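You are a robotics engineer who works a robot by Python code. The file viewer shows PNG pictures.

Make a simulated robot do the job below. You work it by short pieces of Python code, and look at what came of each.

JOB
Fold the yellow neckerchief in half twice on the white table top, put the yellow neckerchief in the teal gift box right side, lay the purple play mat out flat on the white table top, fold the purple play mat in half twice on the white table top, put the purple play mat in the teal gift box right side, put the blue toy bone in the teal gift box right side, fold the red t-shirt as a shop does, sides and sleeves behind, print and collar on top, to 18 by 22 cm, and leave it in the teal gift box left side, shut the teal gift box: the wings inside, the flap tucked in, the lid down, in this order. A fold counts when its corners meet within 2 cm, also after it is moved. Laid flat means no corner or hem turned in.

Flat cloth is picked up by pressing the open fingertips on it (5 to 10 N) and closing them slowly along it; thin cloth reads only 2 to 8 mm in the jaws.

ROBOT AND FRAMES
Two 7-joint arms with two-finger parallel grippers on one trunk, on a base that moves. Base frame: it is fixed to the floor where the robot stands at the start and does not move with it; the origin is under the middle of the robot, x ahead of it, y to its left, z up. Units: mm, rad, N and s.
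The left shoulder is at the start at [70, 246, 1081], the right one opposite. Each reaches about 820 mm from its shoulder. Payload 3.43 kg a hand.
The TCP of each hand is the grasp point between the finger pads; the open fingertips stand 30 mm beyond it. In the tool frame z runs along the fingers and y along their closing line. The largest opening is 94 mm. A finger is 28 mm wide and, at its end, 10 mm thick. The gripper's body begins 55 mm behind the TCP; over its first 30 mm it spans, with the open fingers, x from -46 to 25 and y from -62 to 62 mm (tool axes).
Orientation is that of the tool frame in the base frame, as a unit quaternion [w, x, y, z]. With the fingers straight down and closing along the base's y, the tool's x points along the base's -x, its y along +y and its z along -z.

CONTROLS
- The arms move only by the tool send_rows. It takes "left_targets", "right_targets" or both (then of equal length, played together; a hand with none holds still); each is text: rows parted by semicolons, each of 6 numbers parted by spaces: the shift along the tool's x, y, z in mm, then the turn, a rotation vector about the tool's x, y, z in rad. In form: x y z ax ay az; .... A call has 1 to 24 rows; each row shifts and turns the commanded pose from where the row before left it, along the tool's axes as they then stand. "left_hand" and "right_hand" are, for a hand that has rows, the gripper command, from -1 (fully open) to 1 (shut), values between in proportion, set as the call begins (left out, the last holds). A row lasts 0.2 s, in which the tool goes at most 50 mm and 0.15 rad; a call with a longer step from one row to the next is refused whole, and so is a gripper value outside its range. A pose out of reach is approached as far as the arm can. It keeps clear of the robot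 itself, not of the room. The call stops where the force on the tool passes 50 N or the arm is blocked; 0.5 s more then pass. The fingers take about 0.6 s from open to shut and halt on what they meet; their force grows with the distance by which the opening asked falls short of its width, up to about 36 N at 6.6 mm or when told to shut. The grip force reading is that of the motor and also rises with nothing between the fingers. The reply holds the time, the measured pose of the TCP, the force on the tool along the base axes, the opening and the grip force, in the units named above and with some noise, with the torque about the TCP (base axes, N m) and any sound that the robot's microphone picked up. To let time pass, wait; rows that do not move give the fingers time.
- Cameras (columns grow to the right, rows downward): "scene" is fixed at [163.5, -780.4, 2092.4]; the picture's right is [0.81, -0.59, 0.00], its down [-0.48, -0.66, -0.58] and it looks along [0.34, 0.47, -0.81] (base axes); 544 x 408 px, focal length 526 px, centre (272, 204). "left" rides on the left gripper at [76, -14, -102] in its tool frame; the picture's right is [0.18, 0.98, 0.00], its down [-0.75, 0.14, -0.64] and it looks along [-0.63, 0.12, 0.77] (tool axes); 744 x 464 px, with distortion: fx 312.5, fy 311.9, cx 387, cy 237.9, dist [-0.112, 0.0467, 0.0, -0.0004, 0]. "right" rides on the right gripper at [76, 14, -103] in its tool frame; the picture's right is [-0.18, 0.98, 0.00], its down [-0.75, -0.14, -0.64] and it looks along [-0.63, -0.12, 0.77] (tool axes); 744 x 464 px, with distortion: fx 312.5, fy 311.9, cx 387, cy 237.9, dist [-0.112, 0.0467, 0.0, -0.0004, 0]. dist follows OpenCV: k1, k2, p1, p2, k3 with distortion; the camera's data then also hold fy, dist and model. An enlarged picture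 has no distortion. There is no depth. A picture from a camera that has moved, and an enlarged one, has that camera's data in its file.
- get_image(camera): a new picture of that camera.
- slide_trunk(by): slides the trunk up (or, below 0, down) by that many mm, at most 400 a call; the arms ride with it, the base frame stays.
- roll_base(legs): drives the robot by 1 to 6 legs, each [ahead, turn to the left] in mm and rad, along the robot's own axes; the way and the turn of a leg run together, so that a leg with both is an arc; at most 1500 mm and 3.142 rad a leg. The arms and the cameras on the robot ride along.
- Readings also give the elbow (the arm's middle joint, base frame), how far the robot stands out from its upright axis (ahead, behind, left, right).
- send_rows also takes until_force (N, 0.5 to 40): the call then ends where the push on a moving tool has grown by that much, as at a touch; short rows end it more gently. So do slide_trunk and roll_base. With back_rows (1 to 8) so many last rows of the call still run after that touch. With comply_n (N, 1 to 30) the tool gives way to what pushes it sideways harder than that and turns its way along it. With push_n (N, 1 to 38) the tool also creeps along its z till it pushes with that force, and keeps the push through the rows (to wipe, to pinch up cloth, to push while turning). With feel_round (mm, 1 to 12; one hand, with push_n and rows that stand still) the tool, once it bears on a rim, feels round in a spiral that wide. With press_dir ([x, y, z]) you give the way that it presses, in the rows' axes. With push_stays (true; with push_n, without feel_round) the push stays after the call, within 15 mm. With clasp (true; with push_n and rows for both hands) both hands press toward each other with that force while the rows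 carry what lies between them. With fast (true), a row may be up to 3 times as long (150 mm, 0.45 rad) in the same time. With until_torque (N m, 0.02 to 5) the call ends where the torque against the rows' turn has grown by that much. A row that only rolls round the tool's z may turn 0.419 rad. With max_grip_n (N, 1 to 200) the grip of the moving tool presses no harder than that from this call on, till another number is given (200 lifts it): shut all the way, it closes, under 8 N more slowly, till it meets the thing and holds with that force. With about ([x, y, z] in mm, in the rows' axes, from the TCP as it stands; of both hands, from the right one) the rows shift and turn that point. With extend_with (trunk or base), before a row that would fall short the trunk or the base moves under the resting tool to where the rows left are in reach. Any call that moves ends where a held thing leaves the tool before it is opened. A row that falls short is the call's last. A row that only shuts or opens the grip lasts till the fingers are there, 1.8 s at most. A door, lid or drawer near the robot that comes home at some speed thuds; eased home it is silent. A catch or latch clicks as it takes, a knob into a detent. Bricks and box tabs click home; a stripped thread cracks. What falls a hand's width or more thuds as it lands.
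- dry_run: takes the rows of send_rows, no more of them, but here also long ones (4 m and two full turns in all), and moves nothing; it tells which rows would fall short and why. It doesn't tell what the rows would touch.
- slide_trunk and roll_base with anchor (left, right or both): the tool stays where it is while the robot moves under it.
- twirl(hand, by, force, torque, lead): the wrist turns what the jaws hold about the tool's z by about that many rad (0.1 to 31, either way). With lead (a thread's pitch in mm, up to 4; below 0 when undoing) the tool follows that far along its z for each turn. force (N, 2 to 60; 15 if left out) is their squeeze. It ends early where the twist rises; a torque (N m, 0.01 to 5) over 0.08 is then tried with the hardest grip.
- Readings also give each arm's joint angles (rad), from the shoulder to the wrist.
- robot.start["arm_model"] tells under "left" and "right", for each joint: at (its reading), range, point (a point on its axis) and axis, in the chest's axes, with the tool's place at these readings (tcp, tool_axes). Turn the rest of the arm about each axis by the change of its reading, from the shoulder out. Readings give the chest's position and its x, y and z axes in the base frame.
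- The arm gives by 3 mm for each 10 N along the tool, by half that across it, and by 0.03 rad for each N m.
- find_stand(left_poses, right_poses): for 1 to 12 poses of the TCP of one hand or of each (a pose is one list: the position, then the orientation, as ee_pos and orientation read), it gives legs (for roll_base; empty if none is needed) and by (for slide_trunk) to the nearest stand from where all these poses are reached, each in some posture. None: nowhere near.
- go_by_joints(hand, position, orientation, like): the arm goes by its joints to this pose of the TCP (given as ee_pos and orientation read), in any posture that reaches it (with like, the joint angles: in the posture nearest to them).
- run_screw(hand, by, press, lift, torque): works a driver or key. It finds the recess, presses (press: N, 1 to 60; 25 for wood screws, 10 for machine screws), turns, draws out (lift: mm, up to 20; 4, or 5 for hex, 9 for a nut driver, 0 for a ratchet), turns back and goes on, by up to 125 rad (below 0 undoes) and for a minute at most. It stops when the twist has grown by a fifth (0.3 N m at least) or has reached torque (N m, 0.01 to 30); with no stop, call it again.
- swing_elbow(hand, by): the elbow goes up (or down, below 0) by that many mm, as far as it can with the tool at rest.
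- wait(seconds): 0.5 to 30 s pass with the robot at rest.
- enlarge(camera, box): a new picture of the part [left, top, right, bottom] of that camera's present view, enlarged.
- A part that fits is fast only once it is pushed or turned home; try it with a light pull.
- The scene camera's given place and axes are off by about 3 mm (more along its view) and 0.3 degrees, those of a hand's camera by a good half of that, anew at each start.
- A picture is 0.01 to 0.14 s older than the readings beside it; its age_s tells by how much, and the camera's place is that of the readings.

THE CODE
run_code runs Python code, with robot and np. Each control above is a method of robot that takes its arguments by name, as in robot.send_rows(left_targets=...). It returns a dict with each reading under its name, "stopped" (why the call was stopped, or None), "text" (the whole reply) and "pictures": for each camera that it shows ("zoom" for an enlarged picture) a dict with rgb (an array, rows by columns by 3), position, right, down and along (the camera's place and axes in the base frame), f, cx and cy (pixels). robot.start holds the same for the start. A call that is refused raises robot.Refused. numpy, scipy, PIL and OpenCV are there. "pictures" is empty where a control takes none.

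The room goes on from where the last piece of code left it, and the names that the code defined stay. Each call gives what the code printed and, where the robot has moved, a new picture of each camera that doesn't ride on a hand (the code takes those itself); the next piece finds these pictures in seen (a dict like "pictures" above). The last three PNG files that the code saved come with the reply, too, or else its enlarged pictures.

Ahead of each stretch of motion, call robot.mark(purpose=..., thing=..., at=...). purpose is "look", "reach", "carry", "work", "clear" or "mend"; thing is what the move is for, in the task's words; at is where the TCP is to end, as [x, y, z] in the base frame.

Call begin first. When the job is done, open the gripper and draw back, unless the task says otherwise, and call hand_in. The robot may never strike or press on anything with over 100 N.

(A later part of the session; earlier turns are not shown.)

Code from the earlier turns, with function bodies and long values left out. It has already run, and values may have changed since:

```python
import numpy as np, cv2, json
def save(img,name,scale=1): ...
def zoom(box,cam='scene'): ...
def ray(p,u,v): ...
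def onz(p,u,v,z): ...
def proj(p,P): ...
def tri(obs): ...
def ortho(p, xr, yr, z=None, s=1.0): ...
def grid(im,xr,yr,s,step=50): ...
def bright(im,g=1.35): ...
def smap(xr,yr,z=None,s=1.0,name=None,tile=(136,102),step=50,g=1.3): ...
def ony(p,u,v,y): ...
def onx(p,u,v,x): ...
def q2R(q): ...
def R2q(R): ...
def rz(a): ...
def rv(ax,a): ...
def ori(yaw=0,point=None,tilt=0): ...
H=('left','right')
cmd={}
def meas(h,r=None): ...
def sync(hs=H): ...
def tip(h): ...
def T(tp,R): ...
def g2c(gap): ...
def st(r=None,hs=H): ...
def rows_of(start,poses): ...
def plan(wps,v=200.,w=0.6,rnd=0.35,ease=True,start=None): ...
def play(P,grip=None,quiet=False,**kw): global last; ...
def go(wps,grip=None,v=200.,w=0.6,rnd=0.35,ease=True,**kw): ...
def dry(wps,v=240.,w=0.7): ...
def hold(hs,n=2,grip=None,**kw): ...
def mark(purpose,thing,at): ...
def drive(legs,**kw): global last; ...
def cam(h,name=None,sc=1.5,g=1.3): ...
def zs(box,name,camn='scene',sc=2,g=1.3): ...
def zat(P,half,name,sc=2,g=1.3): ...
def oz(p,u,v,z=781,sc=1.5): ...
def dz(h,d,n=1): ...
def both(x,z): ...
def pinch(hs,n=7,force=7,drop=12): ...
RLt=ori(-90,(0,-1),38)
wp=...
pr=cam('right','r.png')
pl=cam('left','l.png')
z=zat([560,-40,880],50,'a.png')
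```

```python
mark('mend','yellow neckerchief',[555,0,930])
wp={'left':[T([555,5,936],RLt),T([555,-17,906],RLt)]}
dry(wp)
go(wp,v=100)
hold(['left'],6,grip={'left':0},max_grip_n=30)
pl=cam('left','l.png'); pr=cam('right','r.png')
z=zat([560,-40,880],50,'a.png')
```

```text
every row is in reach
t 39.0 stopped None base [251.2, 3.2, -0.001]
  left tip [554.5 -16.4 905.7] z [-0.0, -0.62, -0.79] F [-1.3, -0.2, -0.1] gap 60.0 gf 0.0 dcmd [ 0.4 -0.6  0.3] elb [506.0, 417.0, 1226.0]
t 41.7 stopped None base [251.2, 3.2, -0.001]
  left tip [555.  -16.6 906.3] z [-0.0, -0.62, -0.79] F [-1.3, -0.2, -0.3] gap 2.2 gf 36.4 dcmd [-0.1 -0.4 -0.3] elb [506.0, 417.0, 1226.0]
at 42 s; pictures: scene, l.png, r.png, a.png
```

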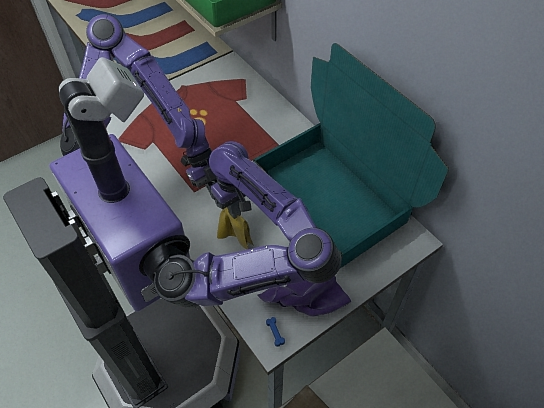

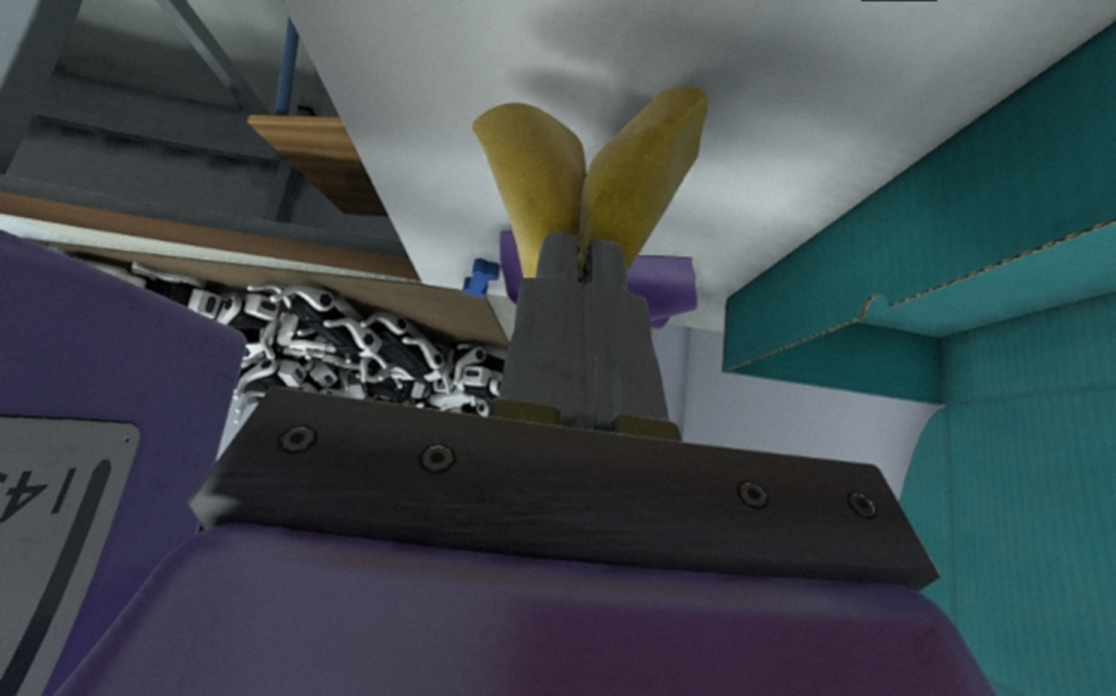

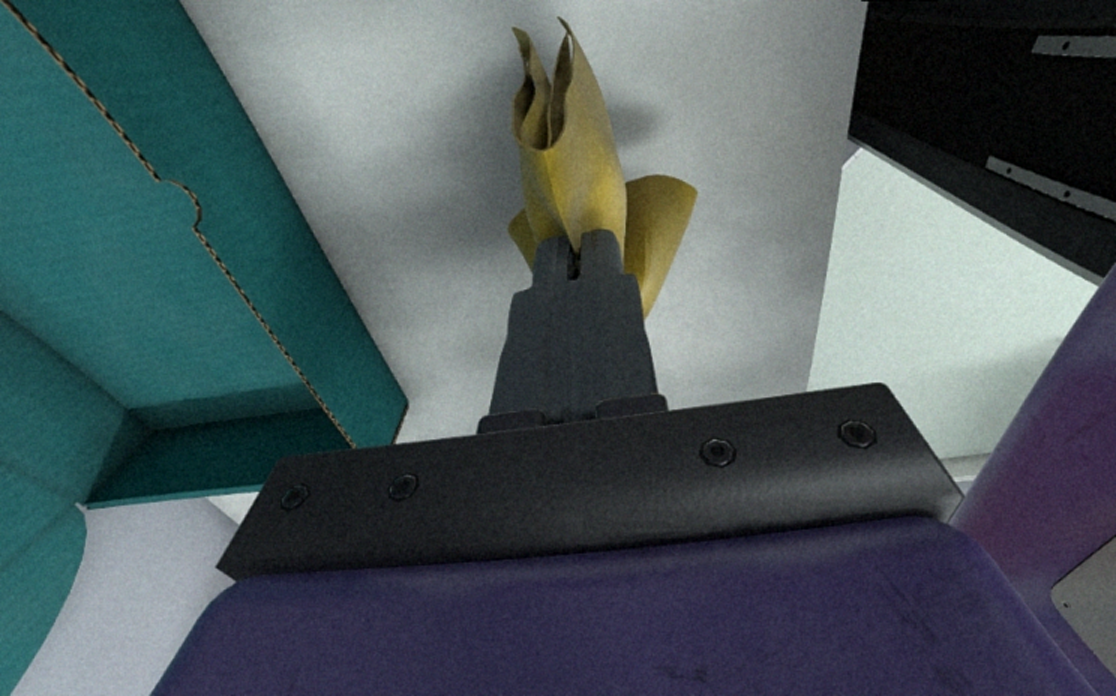

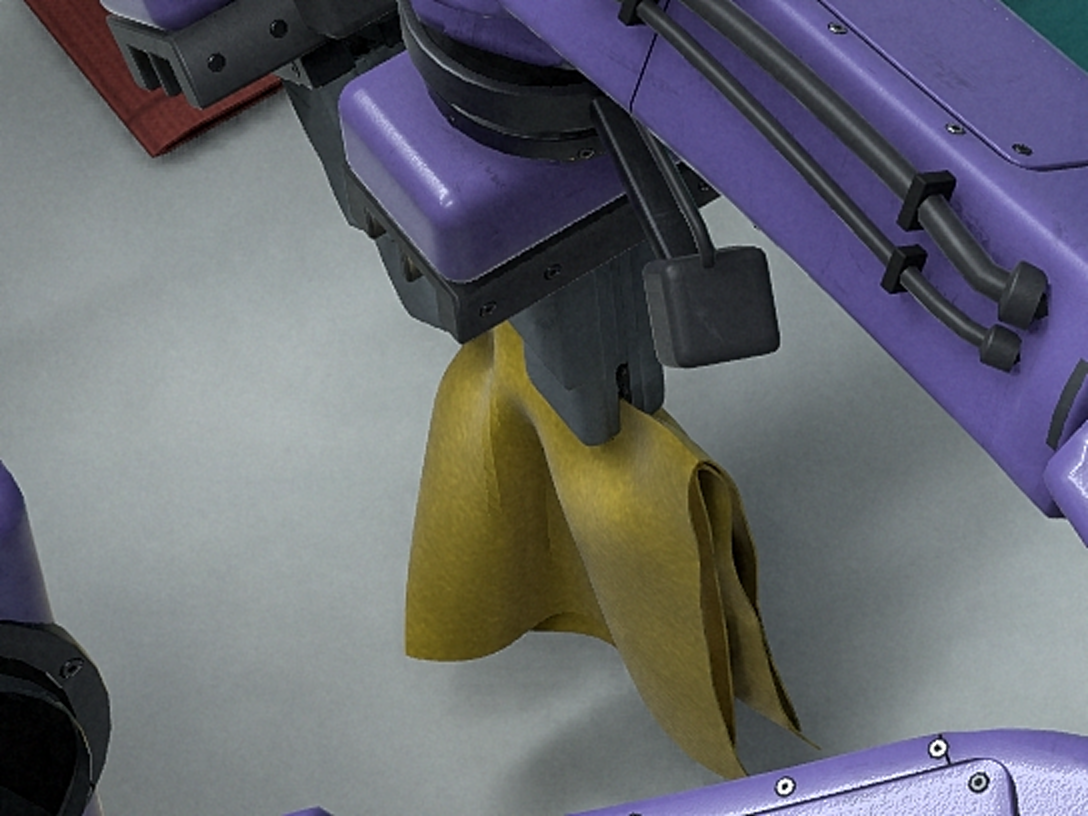

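```python
print(tri([(pr,550/1.5,150/1.5),(z,705/2,462/2)]),tri([(pr,514/1.5,28/1.5),(z,820/2,750/2)]))
sync()
def about(pose,c,Rw,shift=(0,0,0)):
    p,R=pose; c=np.array(c,float); return (c+Rw@(p-c)+np.array(shift,float),Rw@R)
L1=about(cmd['left'],[560,-60,930],rv([1,0,0],7),[3,1,3]); R1=cmd['right']
c=[560,-60,925]; Rw=rv([0,1,0],50)
wp={'left':[L1,about(L1,c,Rw,[-45,0,-5])],'right':[R1,about(R1,c,Rw,[-45,0,-5])]}
print([w[0]+30*w[1][:,2] for w in wp['left']],wp['right'][1][1][:,2])
dry(wp)
```

```text
(array([ 557.5, -118.7,  955.5]), [0.3, 0.3]) (array([ 574.3, -138.1,  832.5]), [0.8, 0.8])
[array([558. , -13.1, 914.8]), array([505.9, -13.1, 914.9])] [-0.8 -0.  -0.6]
every row is in reach
at 42 s; pictures: scene
```

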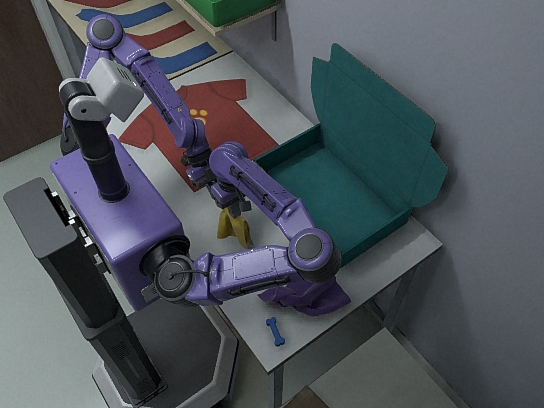

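```python
c=[560,-70,932]; Rw=rv([1,0,0],22)
L1=about(cmd['left'],c,Rw,[3,0,-8]); R1=about(cmd['right'],c,Rw,[0,0,-8])
wp={'left':[L1],'right':[R1]}
dry(wp)
go(wp,v=100,w=0.4)
pl=cam('left','l.png'); pr=cam('right','r.png')
z=zat([560,-40,880],50,'a.png')
```

```text
every row is in reach
t 43.5 stopped None base [251.2, 3.2, -0.001]
  left tip [557.4 -10.9 919.9] z [-0.0, -0.28, -0.96] F [-0.7, 0.3, 0.0] gap 2.2 gf 36.0 dcmd [0.7 0.1 0.3] elb [504.0, 344.0, 1283.0]
  right tip [560.2 -67.4 917.9] z [-0.0, 0.37, -0.93] F [0.5, -0.8, 0.0] gap 2.2 gf 36.3 dcmd [-0.3  0.   0. ] elb [493.0, -478.0, 1112.0]
at 44 s; pictures: scene, l.png, r.png, a.png
```

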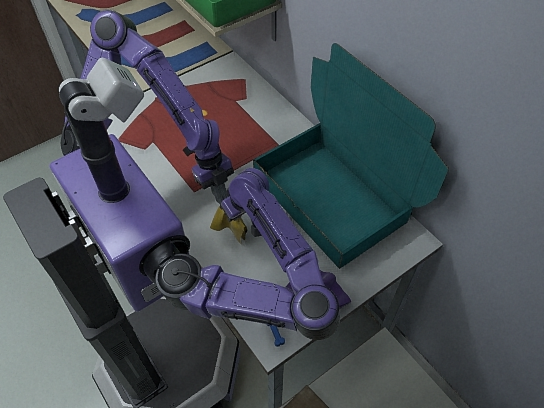

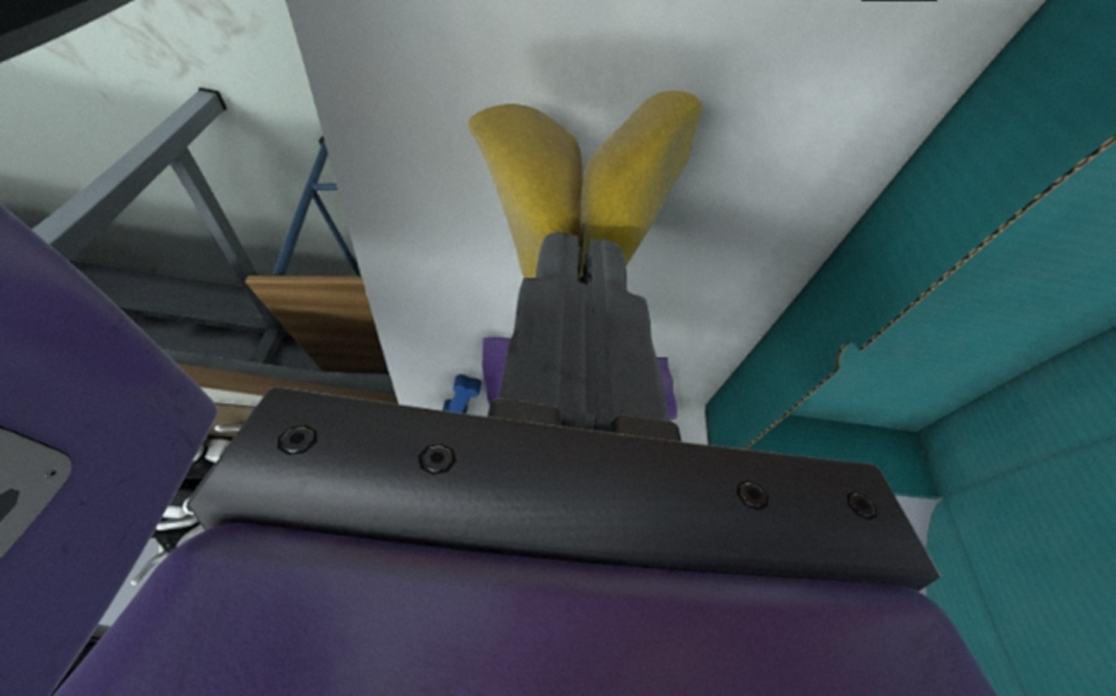

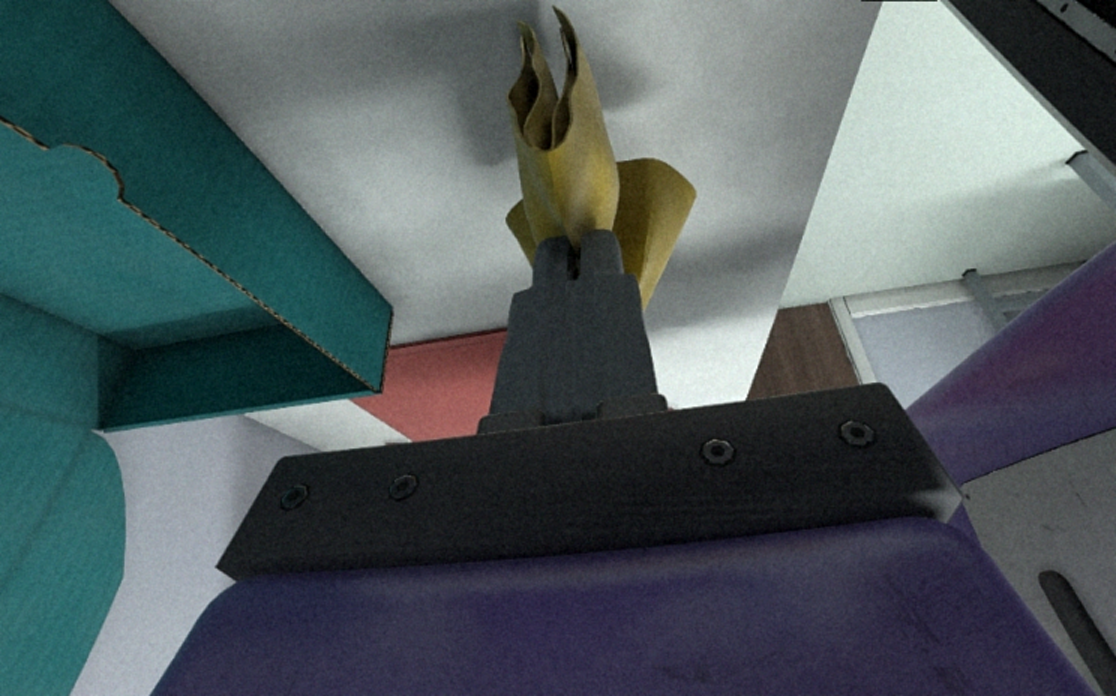

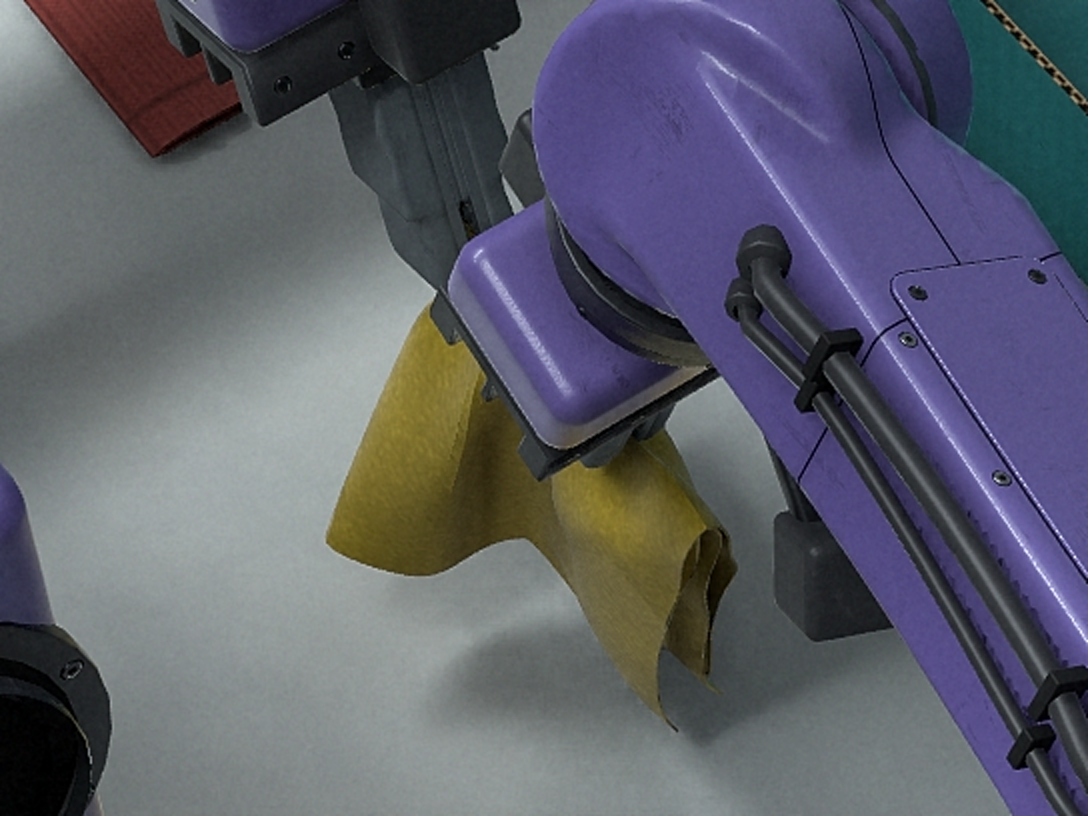

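```python
sync()
LB,RB=cmd['left'],cmd['right']; c=np.array([559,-40,919.])
def two(x,z,a): return about(LB,c,rv([0,1,0],a),[x-c[0],0,z-c[2]]),about(RB,c,rv([0,1,0],a),[x-c[0],0,z-c[2]])
pts=[(525,912,50),(555,865,52),(610,795,35)]
dry({'left':[two(*p)[0] for p in pts],'right':[two(*p)[1] for p in pts]})
mark('work','yellow neckerchief',[580,-70,885])
go({'left':[two(*p)[0] for p in pts[:2]],'right':[two(*p)[1] for p in pts[:2]]},v=100,w=0.5)
pl=cam('left','l.png'); pr=cam('right','r.png')
z=zat([530,-40,840],50,'a.png')
```

```text
every row is in reach
t 46.7 stopped None base [251.2, 3.2, -0.001]
  left tip [555.1 -10.9 866.7] z [-0.76, -0.27, -0.59] F [0.3, -0.8, -0.6] gap 2.2 gf 35.9 dcmd [-0.5  0.2  0. ] elb [594.0, 325.0, 1139.0]
  right tip [554.5 -68.  863.1] z [-0.73, 0.37, -0.58] F [1.6, -2.5, -0.7] gap 2.2 gf 35.6 dcmd [0.4 0.5 0.1] elb [546.0, -429.0, 1062.0]
at 47 s; pictures: scene, l.png, r.png, a.png
```

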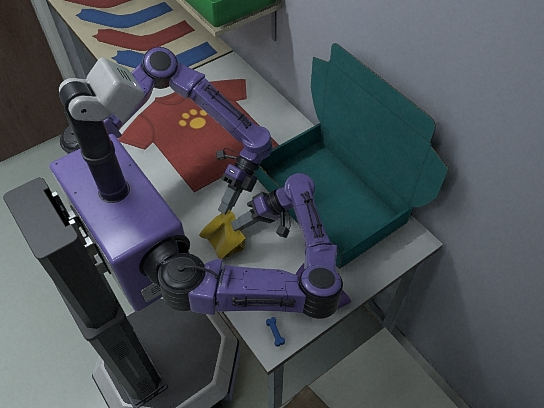

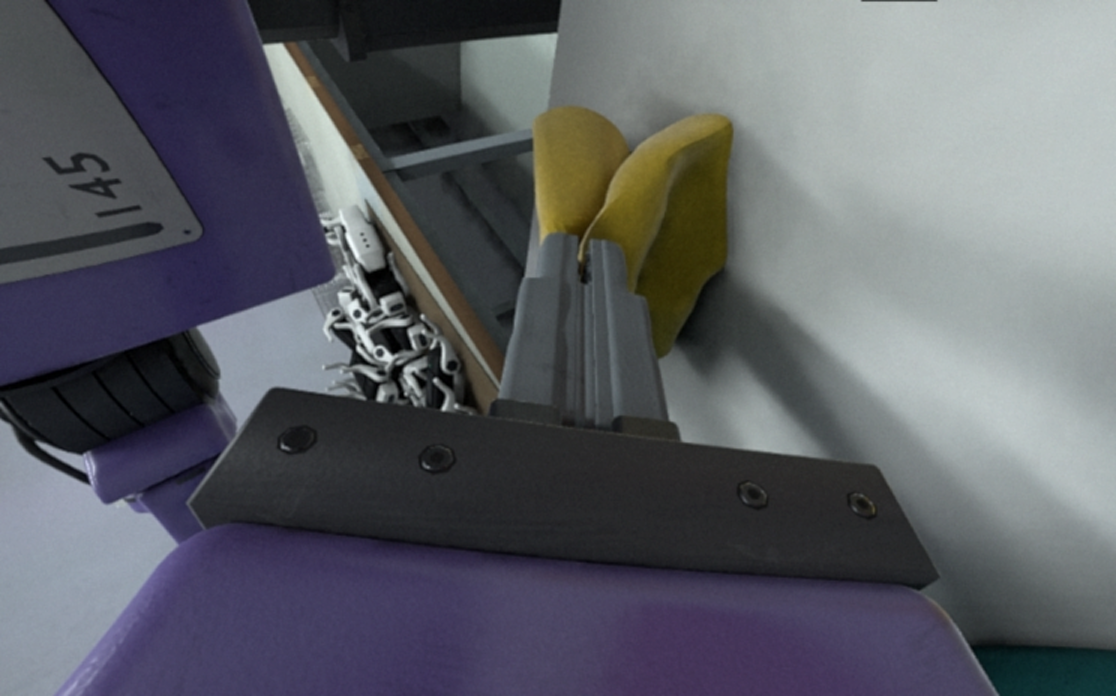

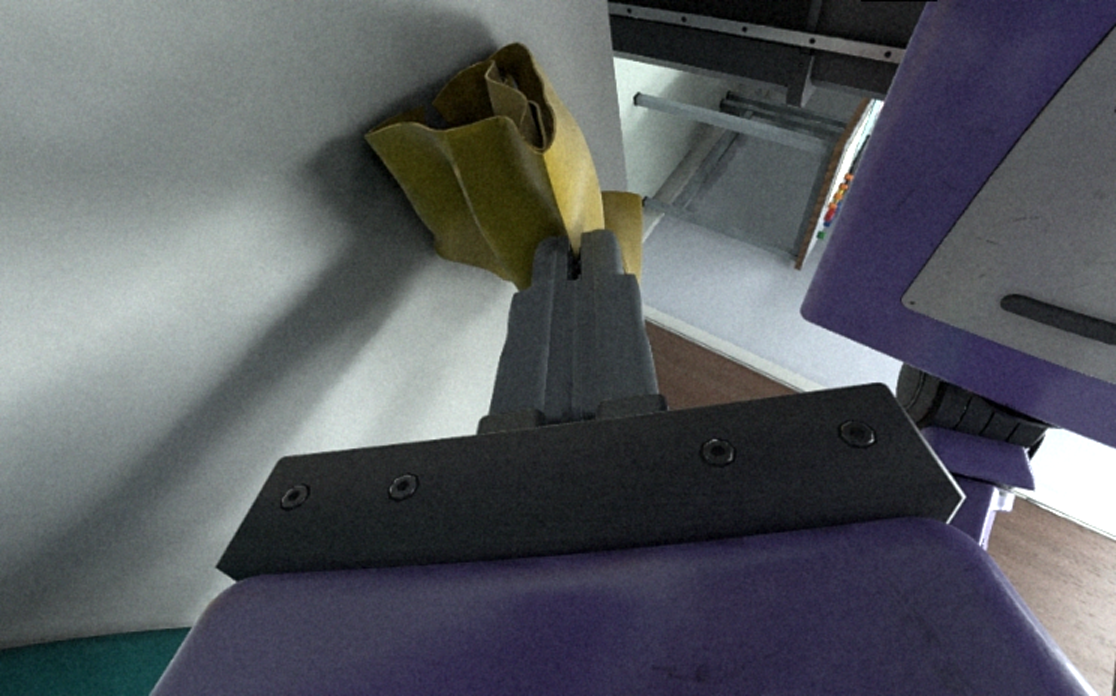

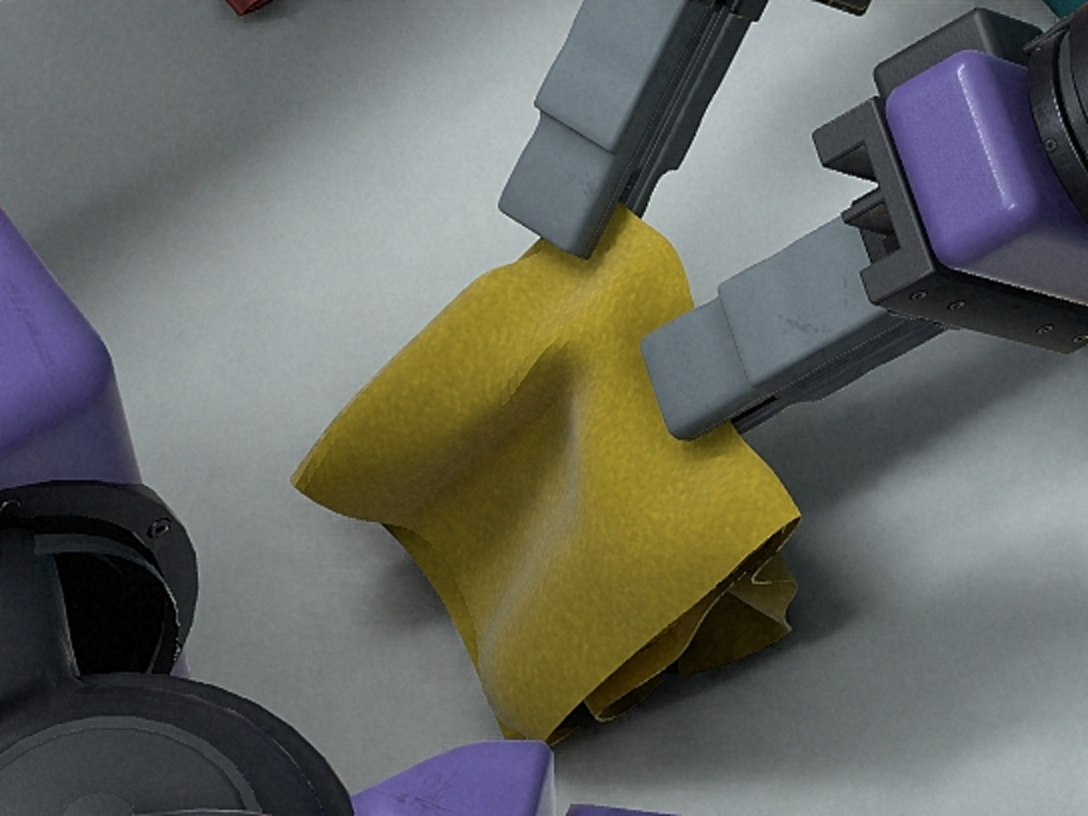

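```python
print(oz(pr,366,135),oz(pr,433,101),oz(pr,436,252),oz(pl,733,120),oz(pl,726,265),oz(pl,663,355))
print(tri([(pr,366/1.5,135/1.5),(z,792/2,628/2)]),tri([(pr,433/1.5,101/1.5),(z,680/2,672/2)]))
z1=zs([220,10,460,220],'a.png','right',sc=1.6,g=2.2)
z2=zs([330,50,520,260],'b.png','left',sc=1.6,g=1.8)
```

```text
[ 555.5 -101.8  781. ] [524.9 -94.7 781. ] [557.3 -41.5 781. ] [529.8  16.  781. ] [558.5 -38.1 781. ] [ 553.6 -118.7  781. ]
(array([ 559.1, -104.9,  790. ]), [1.6, 1.6]) (array([528.5, -96.9, 787.2]), [1.3, 1.3])
at 47 s; pictures: a.png, b.png
```

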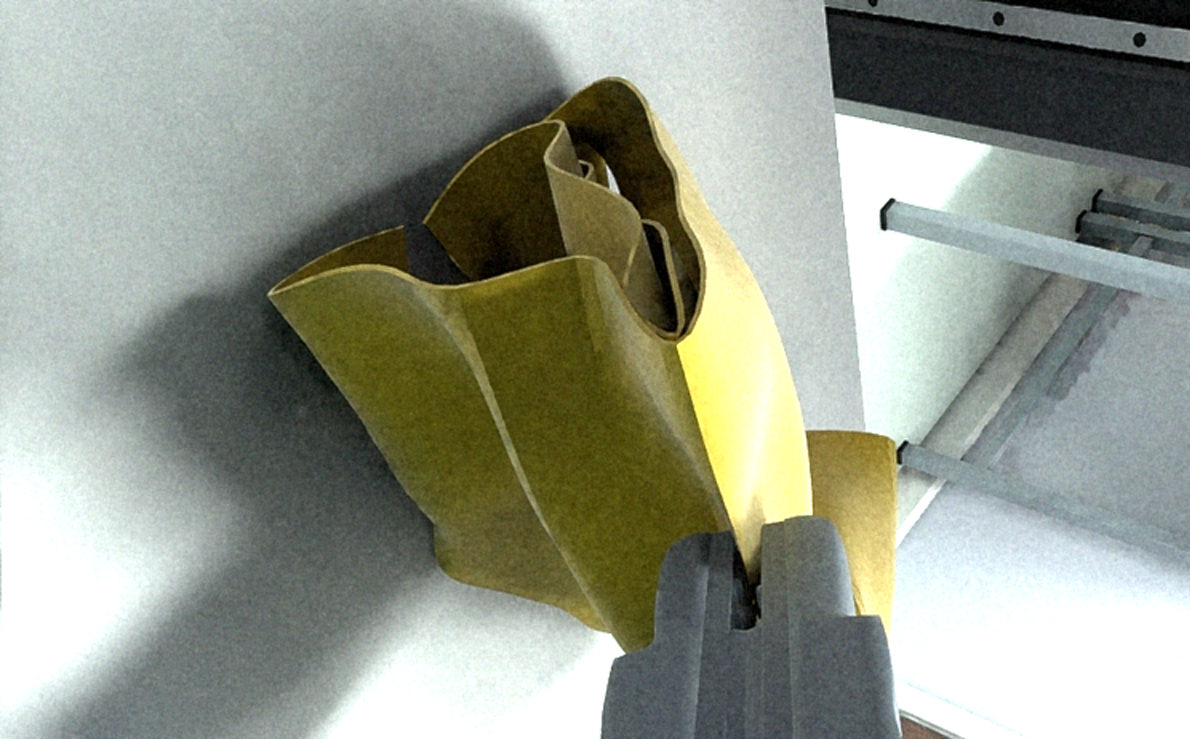

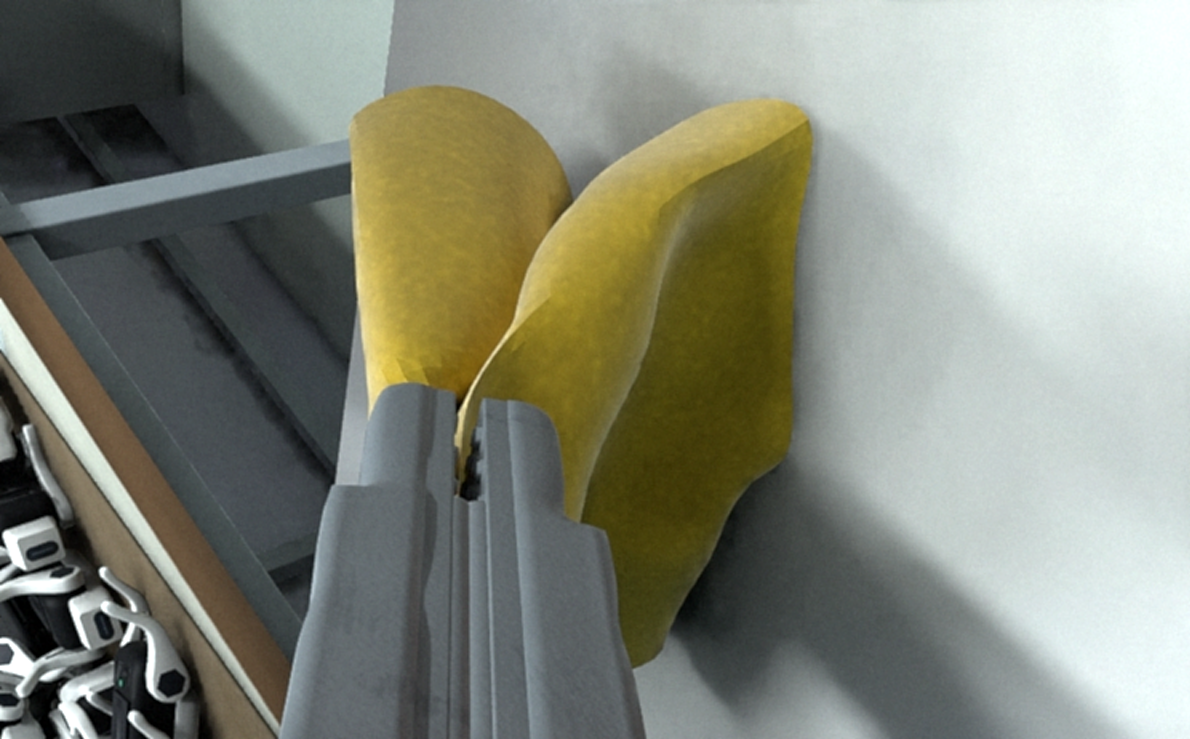

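```python
pts=[(612,868,42)]
go({'left':[two(*p)[0] for p in pts],'right':[two(*p)[1] for p in pts]},v=80,w=0.5)
z1=zs([220,0,460,220],'a.png','right',sc=1.6,g=2.0)
z2=zs([330,30,540,260],'b.png','left',sc=1.6,g=1.8)
z=zat([570,-40,830],50,'c.png')
```

```text
t 48.3 stopped None base [251.2, 3.2, -0.001]
  left tip [611.8 -11.1 870. ] z [-0.64, -0.27, -0.71] F [-0.3, 0.5, -0.6] gap 2.2 gf 36.6 dcmd [-0.4  0.3 -0.3] elb [593.0, 316.0, 1155.0]
  right tip [612.5 -67.4 866.2] z [-0.62, 0.37, -0.69] F [1.4, -2.3, -1.2] gap 2.2 gf 35.0 dcmd [-0.2 -0.1  0. ] elb [555.0, -417.0, 1071.0]
at 48 s; pictures: scene, a.png, b.png, c.png
```

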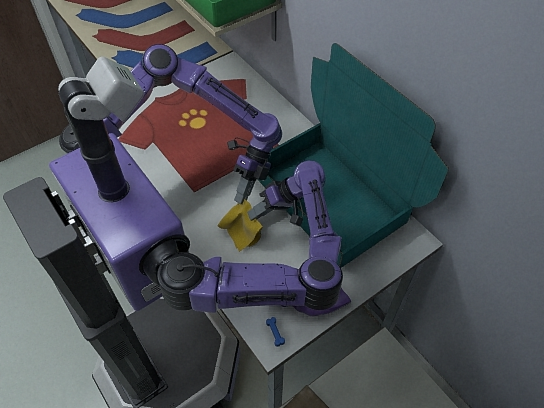

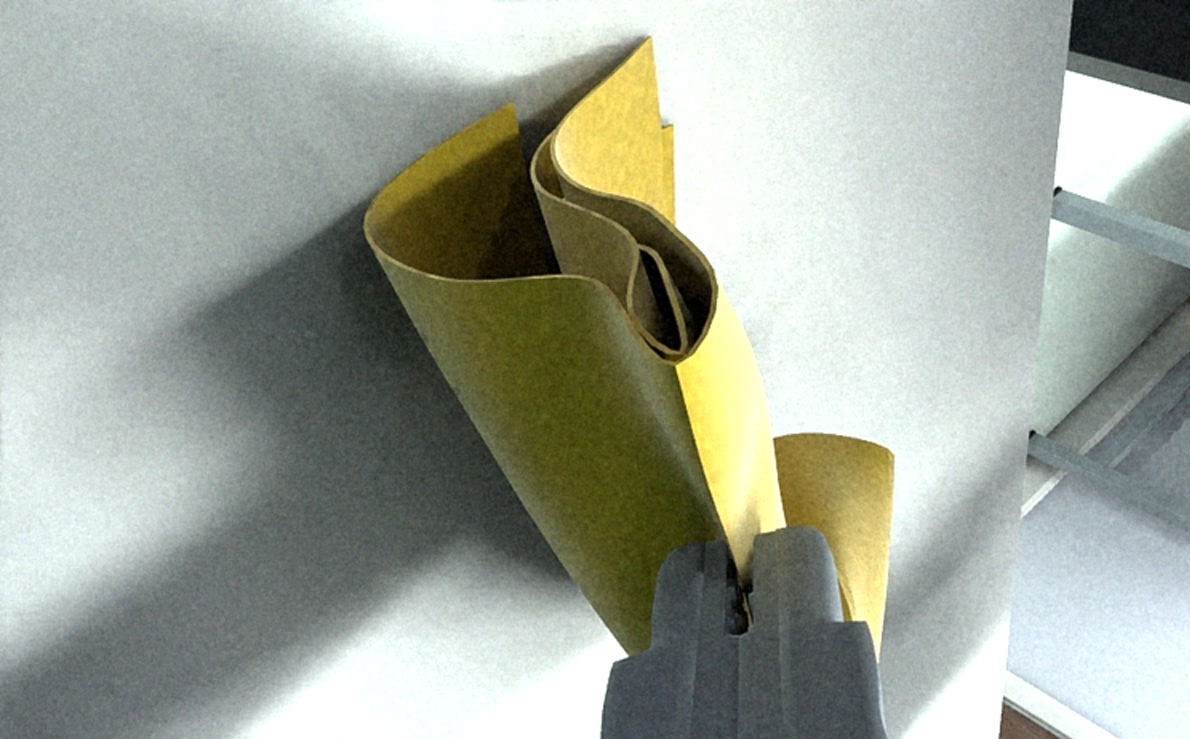

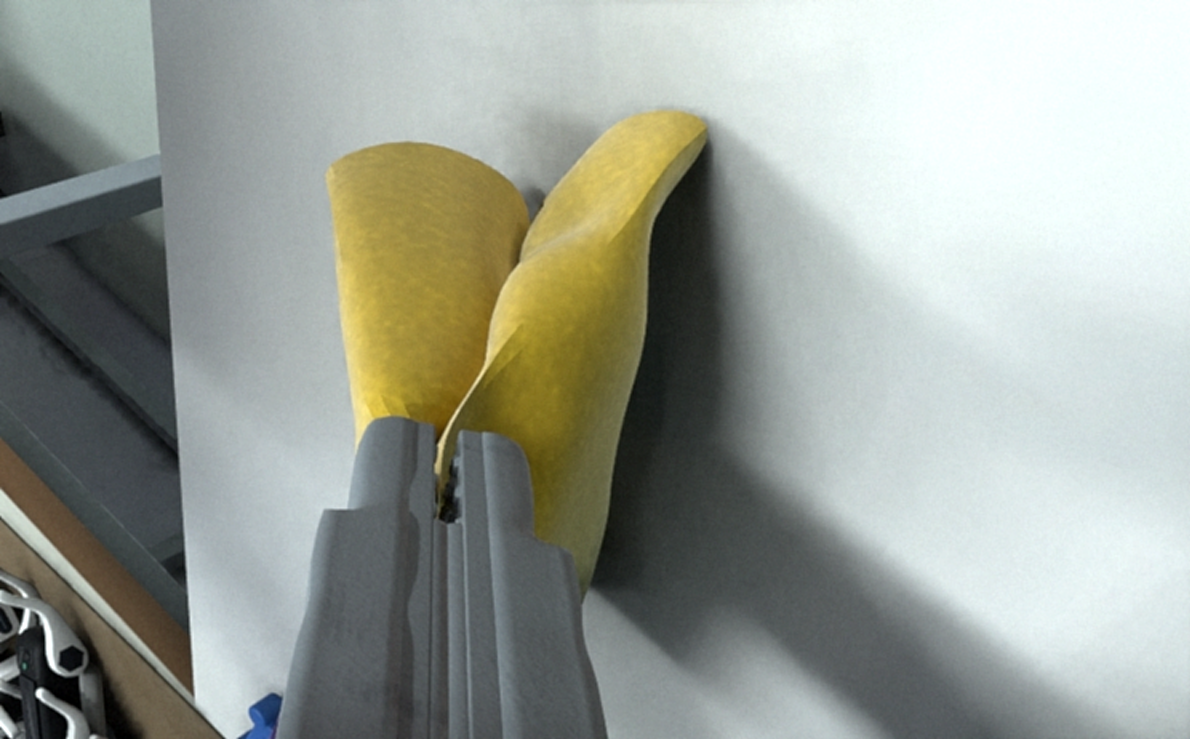

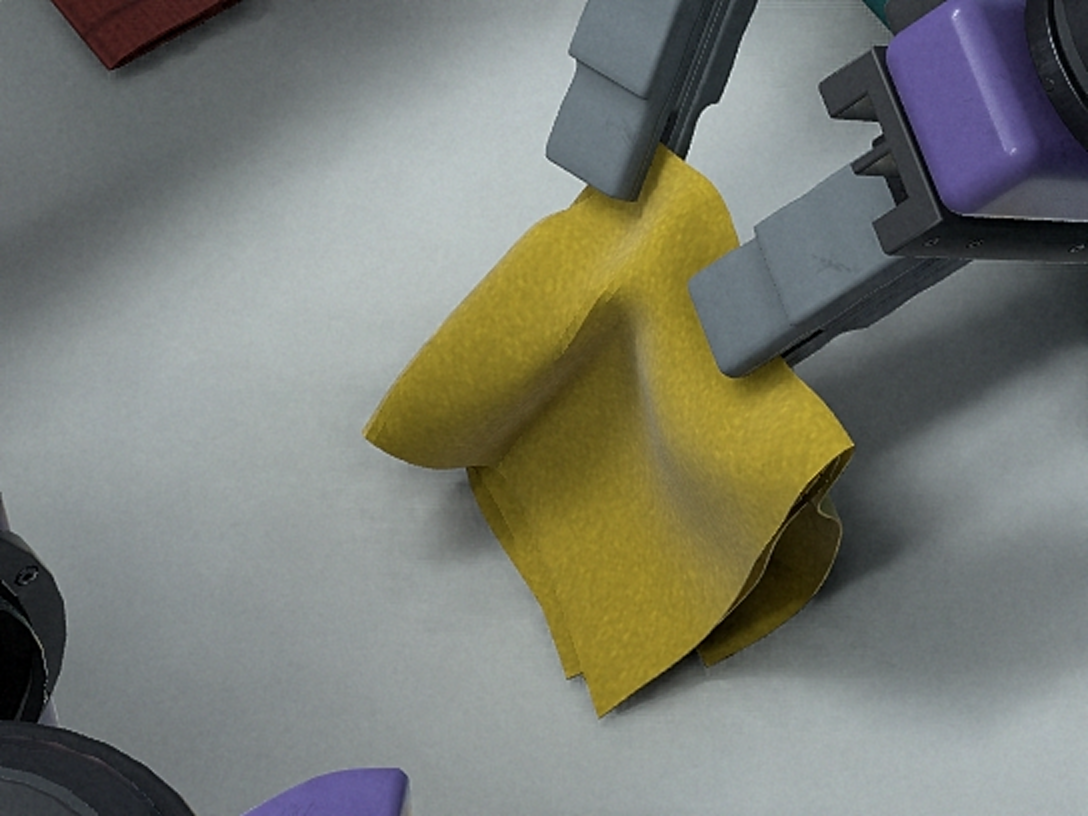

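```python
def zz(p,u,v,z=781,sc=2): return onz(p,(u+0.5)/sc-0.5,(v+0.5)/sc-0.5,z)
print(zz(z,599,717),zz(z,567,679),zz(z,708,666))
print(tri([(z,599/2,717/2),(z1,651/1.6,37/1.6)]),tri([(z,567/2,679/2),(z1,674/1.6,125/1.6)]),tri([(z,708/2,666/2),(z1,513/1.6,103/1.6)]))
print('spine open end',tri([(z,853/2,447/2),(z1,678/1.6,364/1.6)]),'tube',tri([(z,364/2,434/2),(z1,894/1.6,455/1.6),(z2,328/1.6,172/1.6)]), zz(z2,707,128,sc=1.6))
```

```text
[542.7 -97.3 781. ] [542.4 -82.6 781. ] [ 575.  -101.4  781. ]
(array([542.3, -99.4, 781.8]), [1.3, 1.3]) (array([541.9, -84.4, 782. ]), [1.0, 1.0]) (array([ 574.3, -104. ,  782.7]), [1.3, 1.3])
spine open end (array([ 613.9, -116.4,  869. ]), [1.0, 1.0]) tube (array([528.8, -10.9, 821.5]), [1.2, 1.0, 0.8]) [588.5  17.1 781. ]
at 48 s; pictures: none, as the robot has not moved
```

```python
def bodypts(pose):
    p,R=pose
    P=[[x,y,z] for x in(-46,25) for y in(-62,0,62) for z in(-55,-70,-85)]+[[x,y,z] for x in(-55,40) for y in(-48,48) for z in(-100,-135)]+[[x,y,z] for x in(58,98) for y in(-34,34) for z in(-90,-125)]
    return p+np.array(P)@R.T
pts=[(655,838,24),(693,803,0)]
P=plan({'left':[two(*p)[0] for p in pts],'right':[two(*p)[1] for p in pts]},v=80,w=0.5)
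for h in H:
    B=np.vstack([bodypts(q) for q in P[h]]); print(h,B[B[:,0]>732][:,2].min(),B[:,2].min())
mark('work','yellow neckerchief',[693,-78,830])
play(P)
z1=zs([150,0,460,240],'a.png','right',sc=1.6,g=1.6)
z2=zs([230,0,540,260],'b.png','left',sc=1.6,g=1.6)
z=zat([630,-40,800],50,'c.png')
```

```text
left 878.5782225424128 878.5782225424128
right 871.450388732507 871.450388732507
t 50.6 stopped None base [251.2, 3.2, -0.001]
  left tip [691.4 -10.8 804.4] z [0.0, -0.28, -0.96] F [-1.2, 0.2, 0.2] gap 2.2 gf 36.3 dcmd [ 0.  -0.2 -0.5] elb [579.0, 312.0, 1195.0]
  right tip [694.1 -66.7 803.2] z [-0.0, 0.37, -0.93] F [-0.2, -0.7, 1.2] gap 2.2 gf 36.3 dcmd [ 0.1 -0.6 -1.2] elb [535.0, -440.0, 1055.0]
at 51 s; pictures: scene, a.png, b.png, c.png
```

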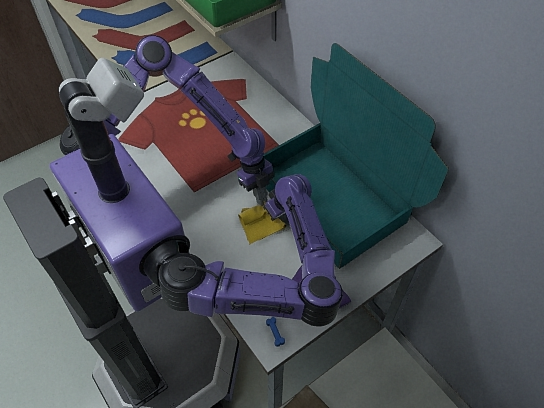

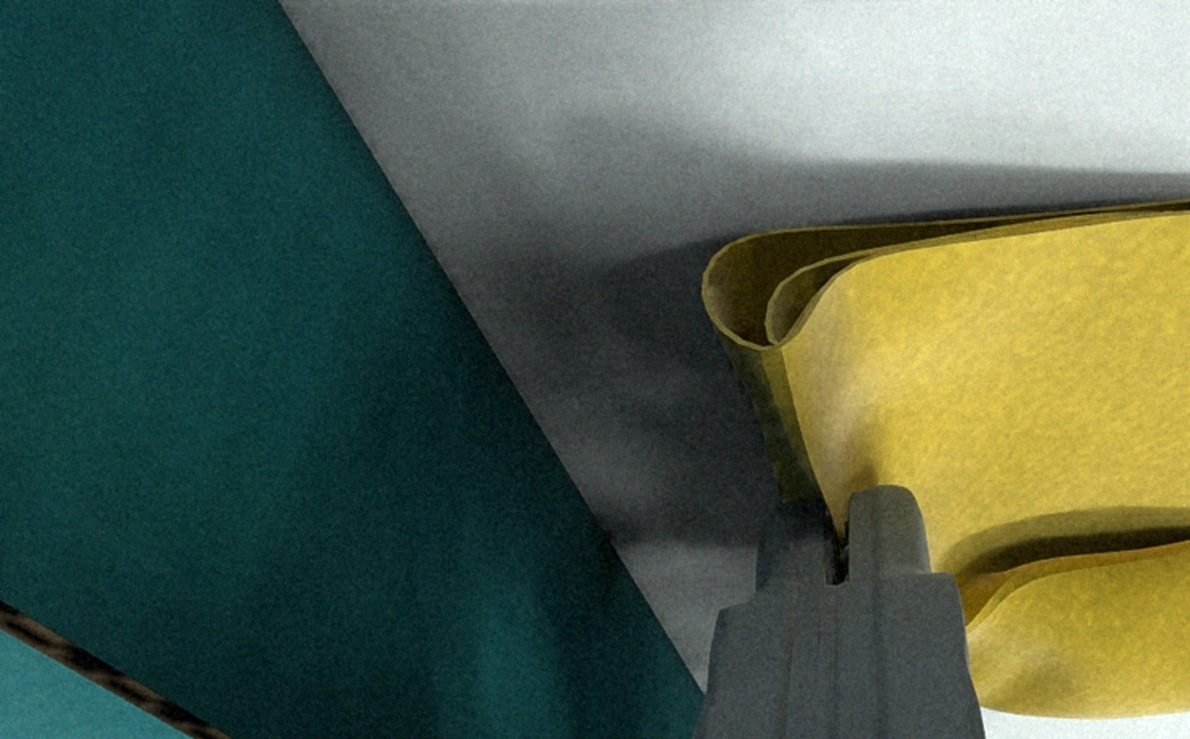

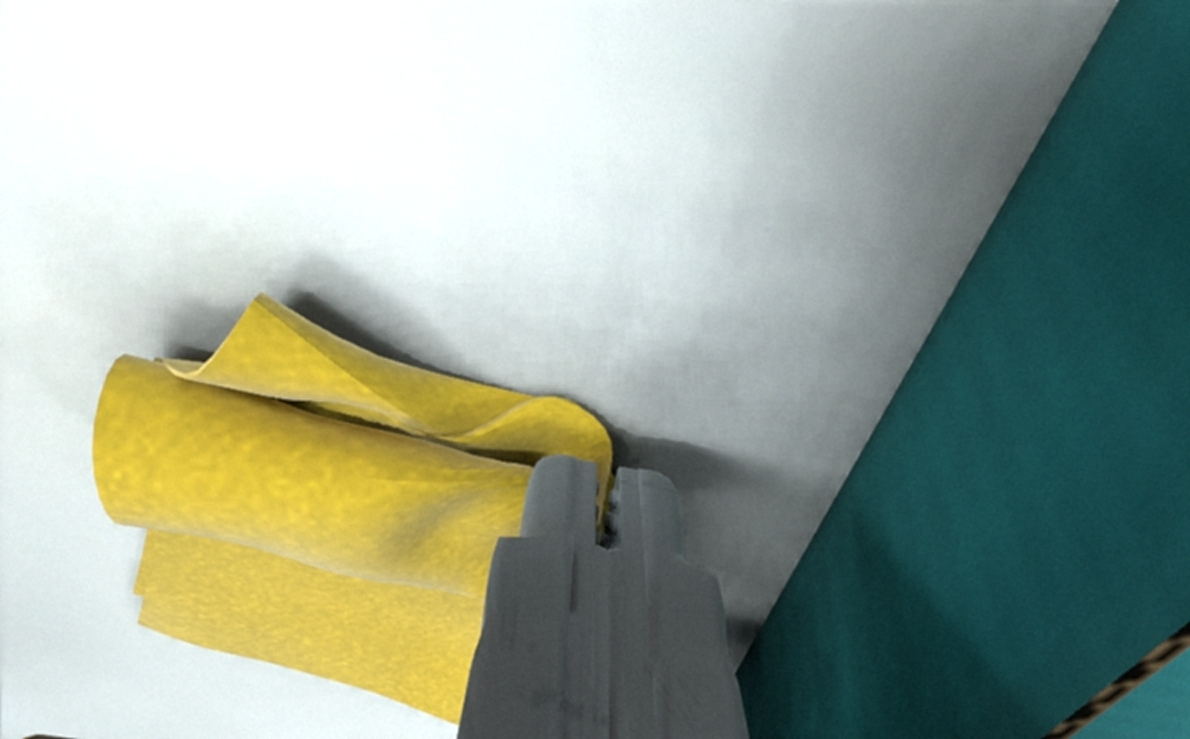

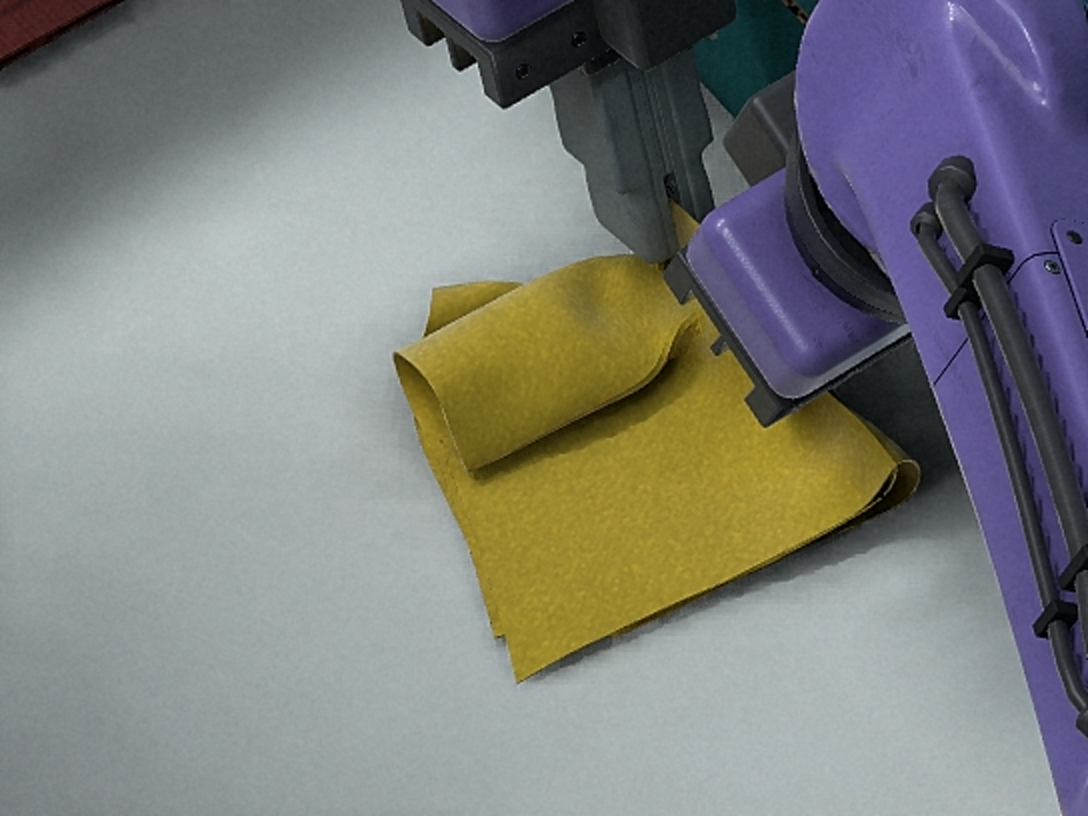

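```python
print(zz(z,518,683),zz(z,495,637),zz(z,612,635),zz(z,433,288))
print('flap tip',tri([(z,470/2,472/2),(z2,118/1.6,522/1.6)]),'curl',tri([(z,394/2,352/2),(z2,120/1.6,356/1.6)]))
mark('mend','yellow neckerchief',[680,10,870])
p,R=cmd['left']
go({'left':[(p+[0,0,1],R)]},grip={'left':36},v=2,ease=False,quiet=True)
go({'left':[(p+[-3,12,40],R)]},v=100)
z2=zs([230,0,540,260],'b.png','left',sc=1.6,g=1.4)
z=zat([630,-40,800],50,'c.png')
```

```text
[581.  -95.5 781. ] [584.2 -79.9 781. ] [610.  -97.9 781. ] [635.3  25.3 781. ]
flap tip (array([600.6, -39. , 796. ]), [3.5, 3.5]) curl (array([609.3,   4. , 796.1]), [0.3, 0.3])
t 53.1 stopped None base [251.2, 3.2, -0.001]
  left tip [689.1   1.2 844.3] z [0.0, -0.28, -0.96] F [-0.5, -0.4, -0.2] gap 36.2 gf 0.1 dcmd [-0.6 -0.2 -0.4] elb [564.0, 330.0, 1215.0]
at 53 s; pictures: scene, b.png, c.png
```

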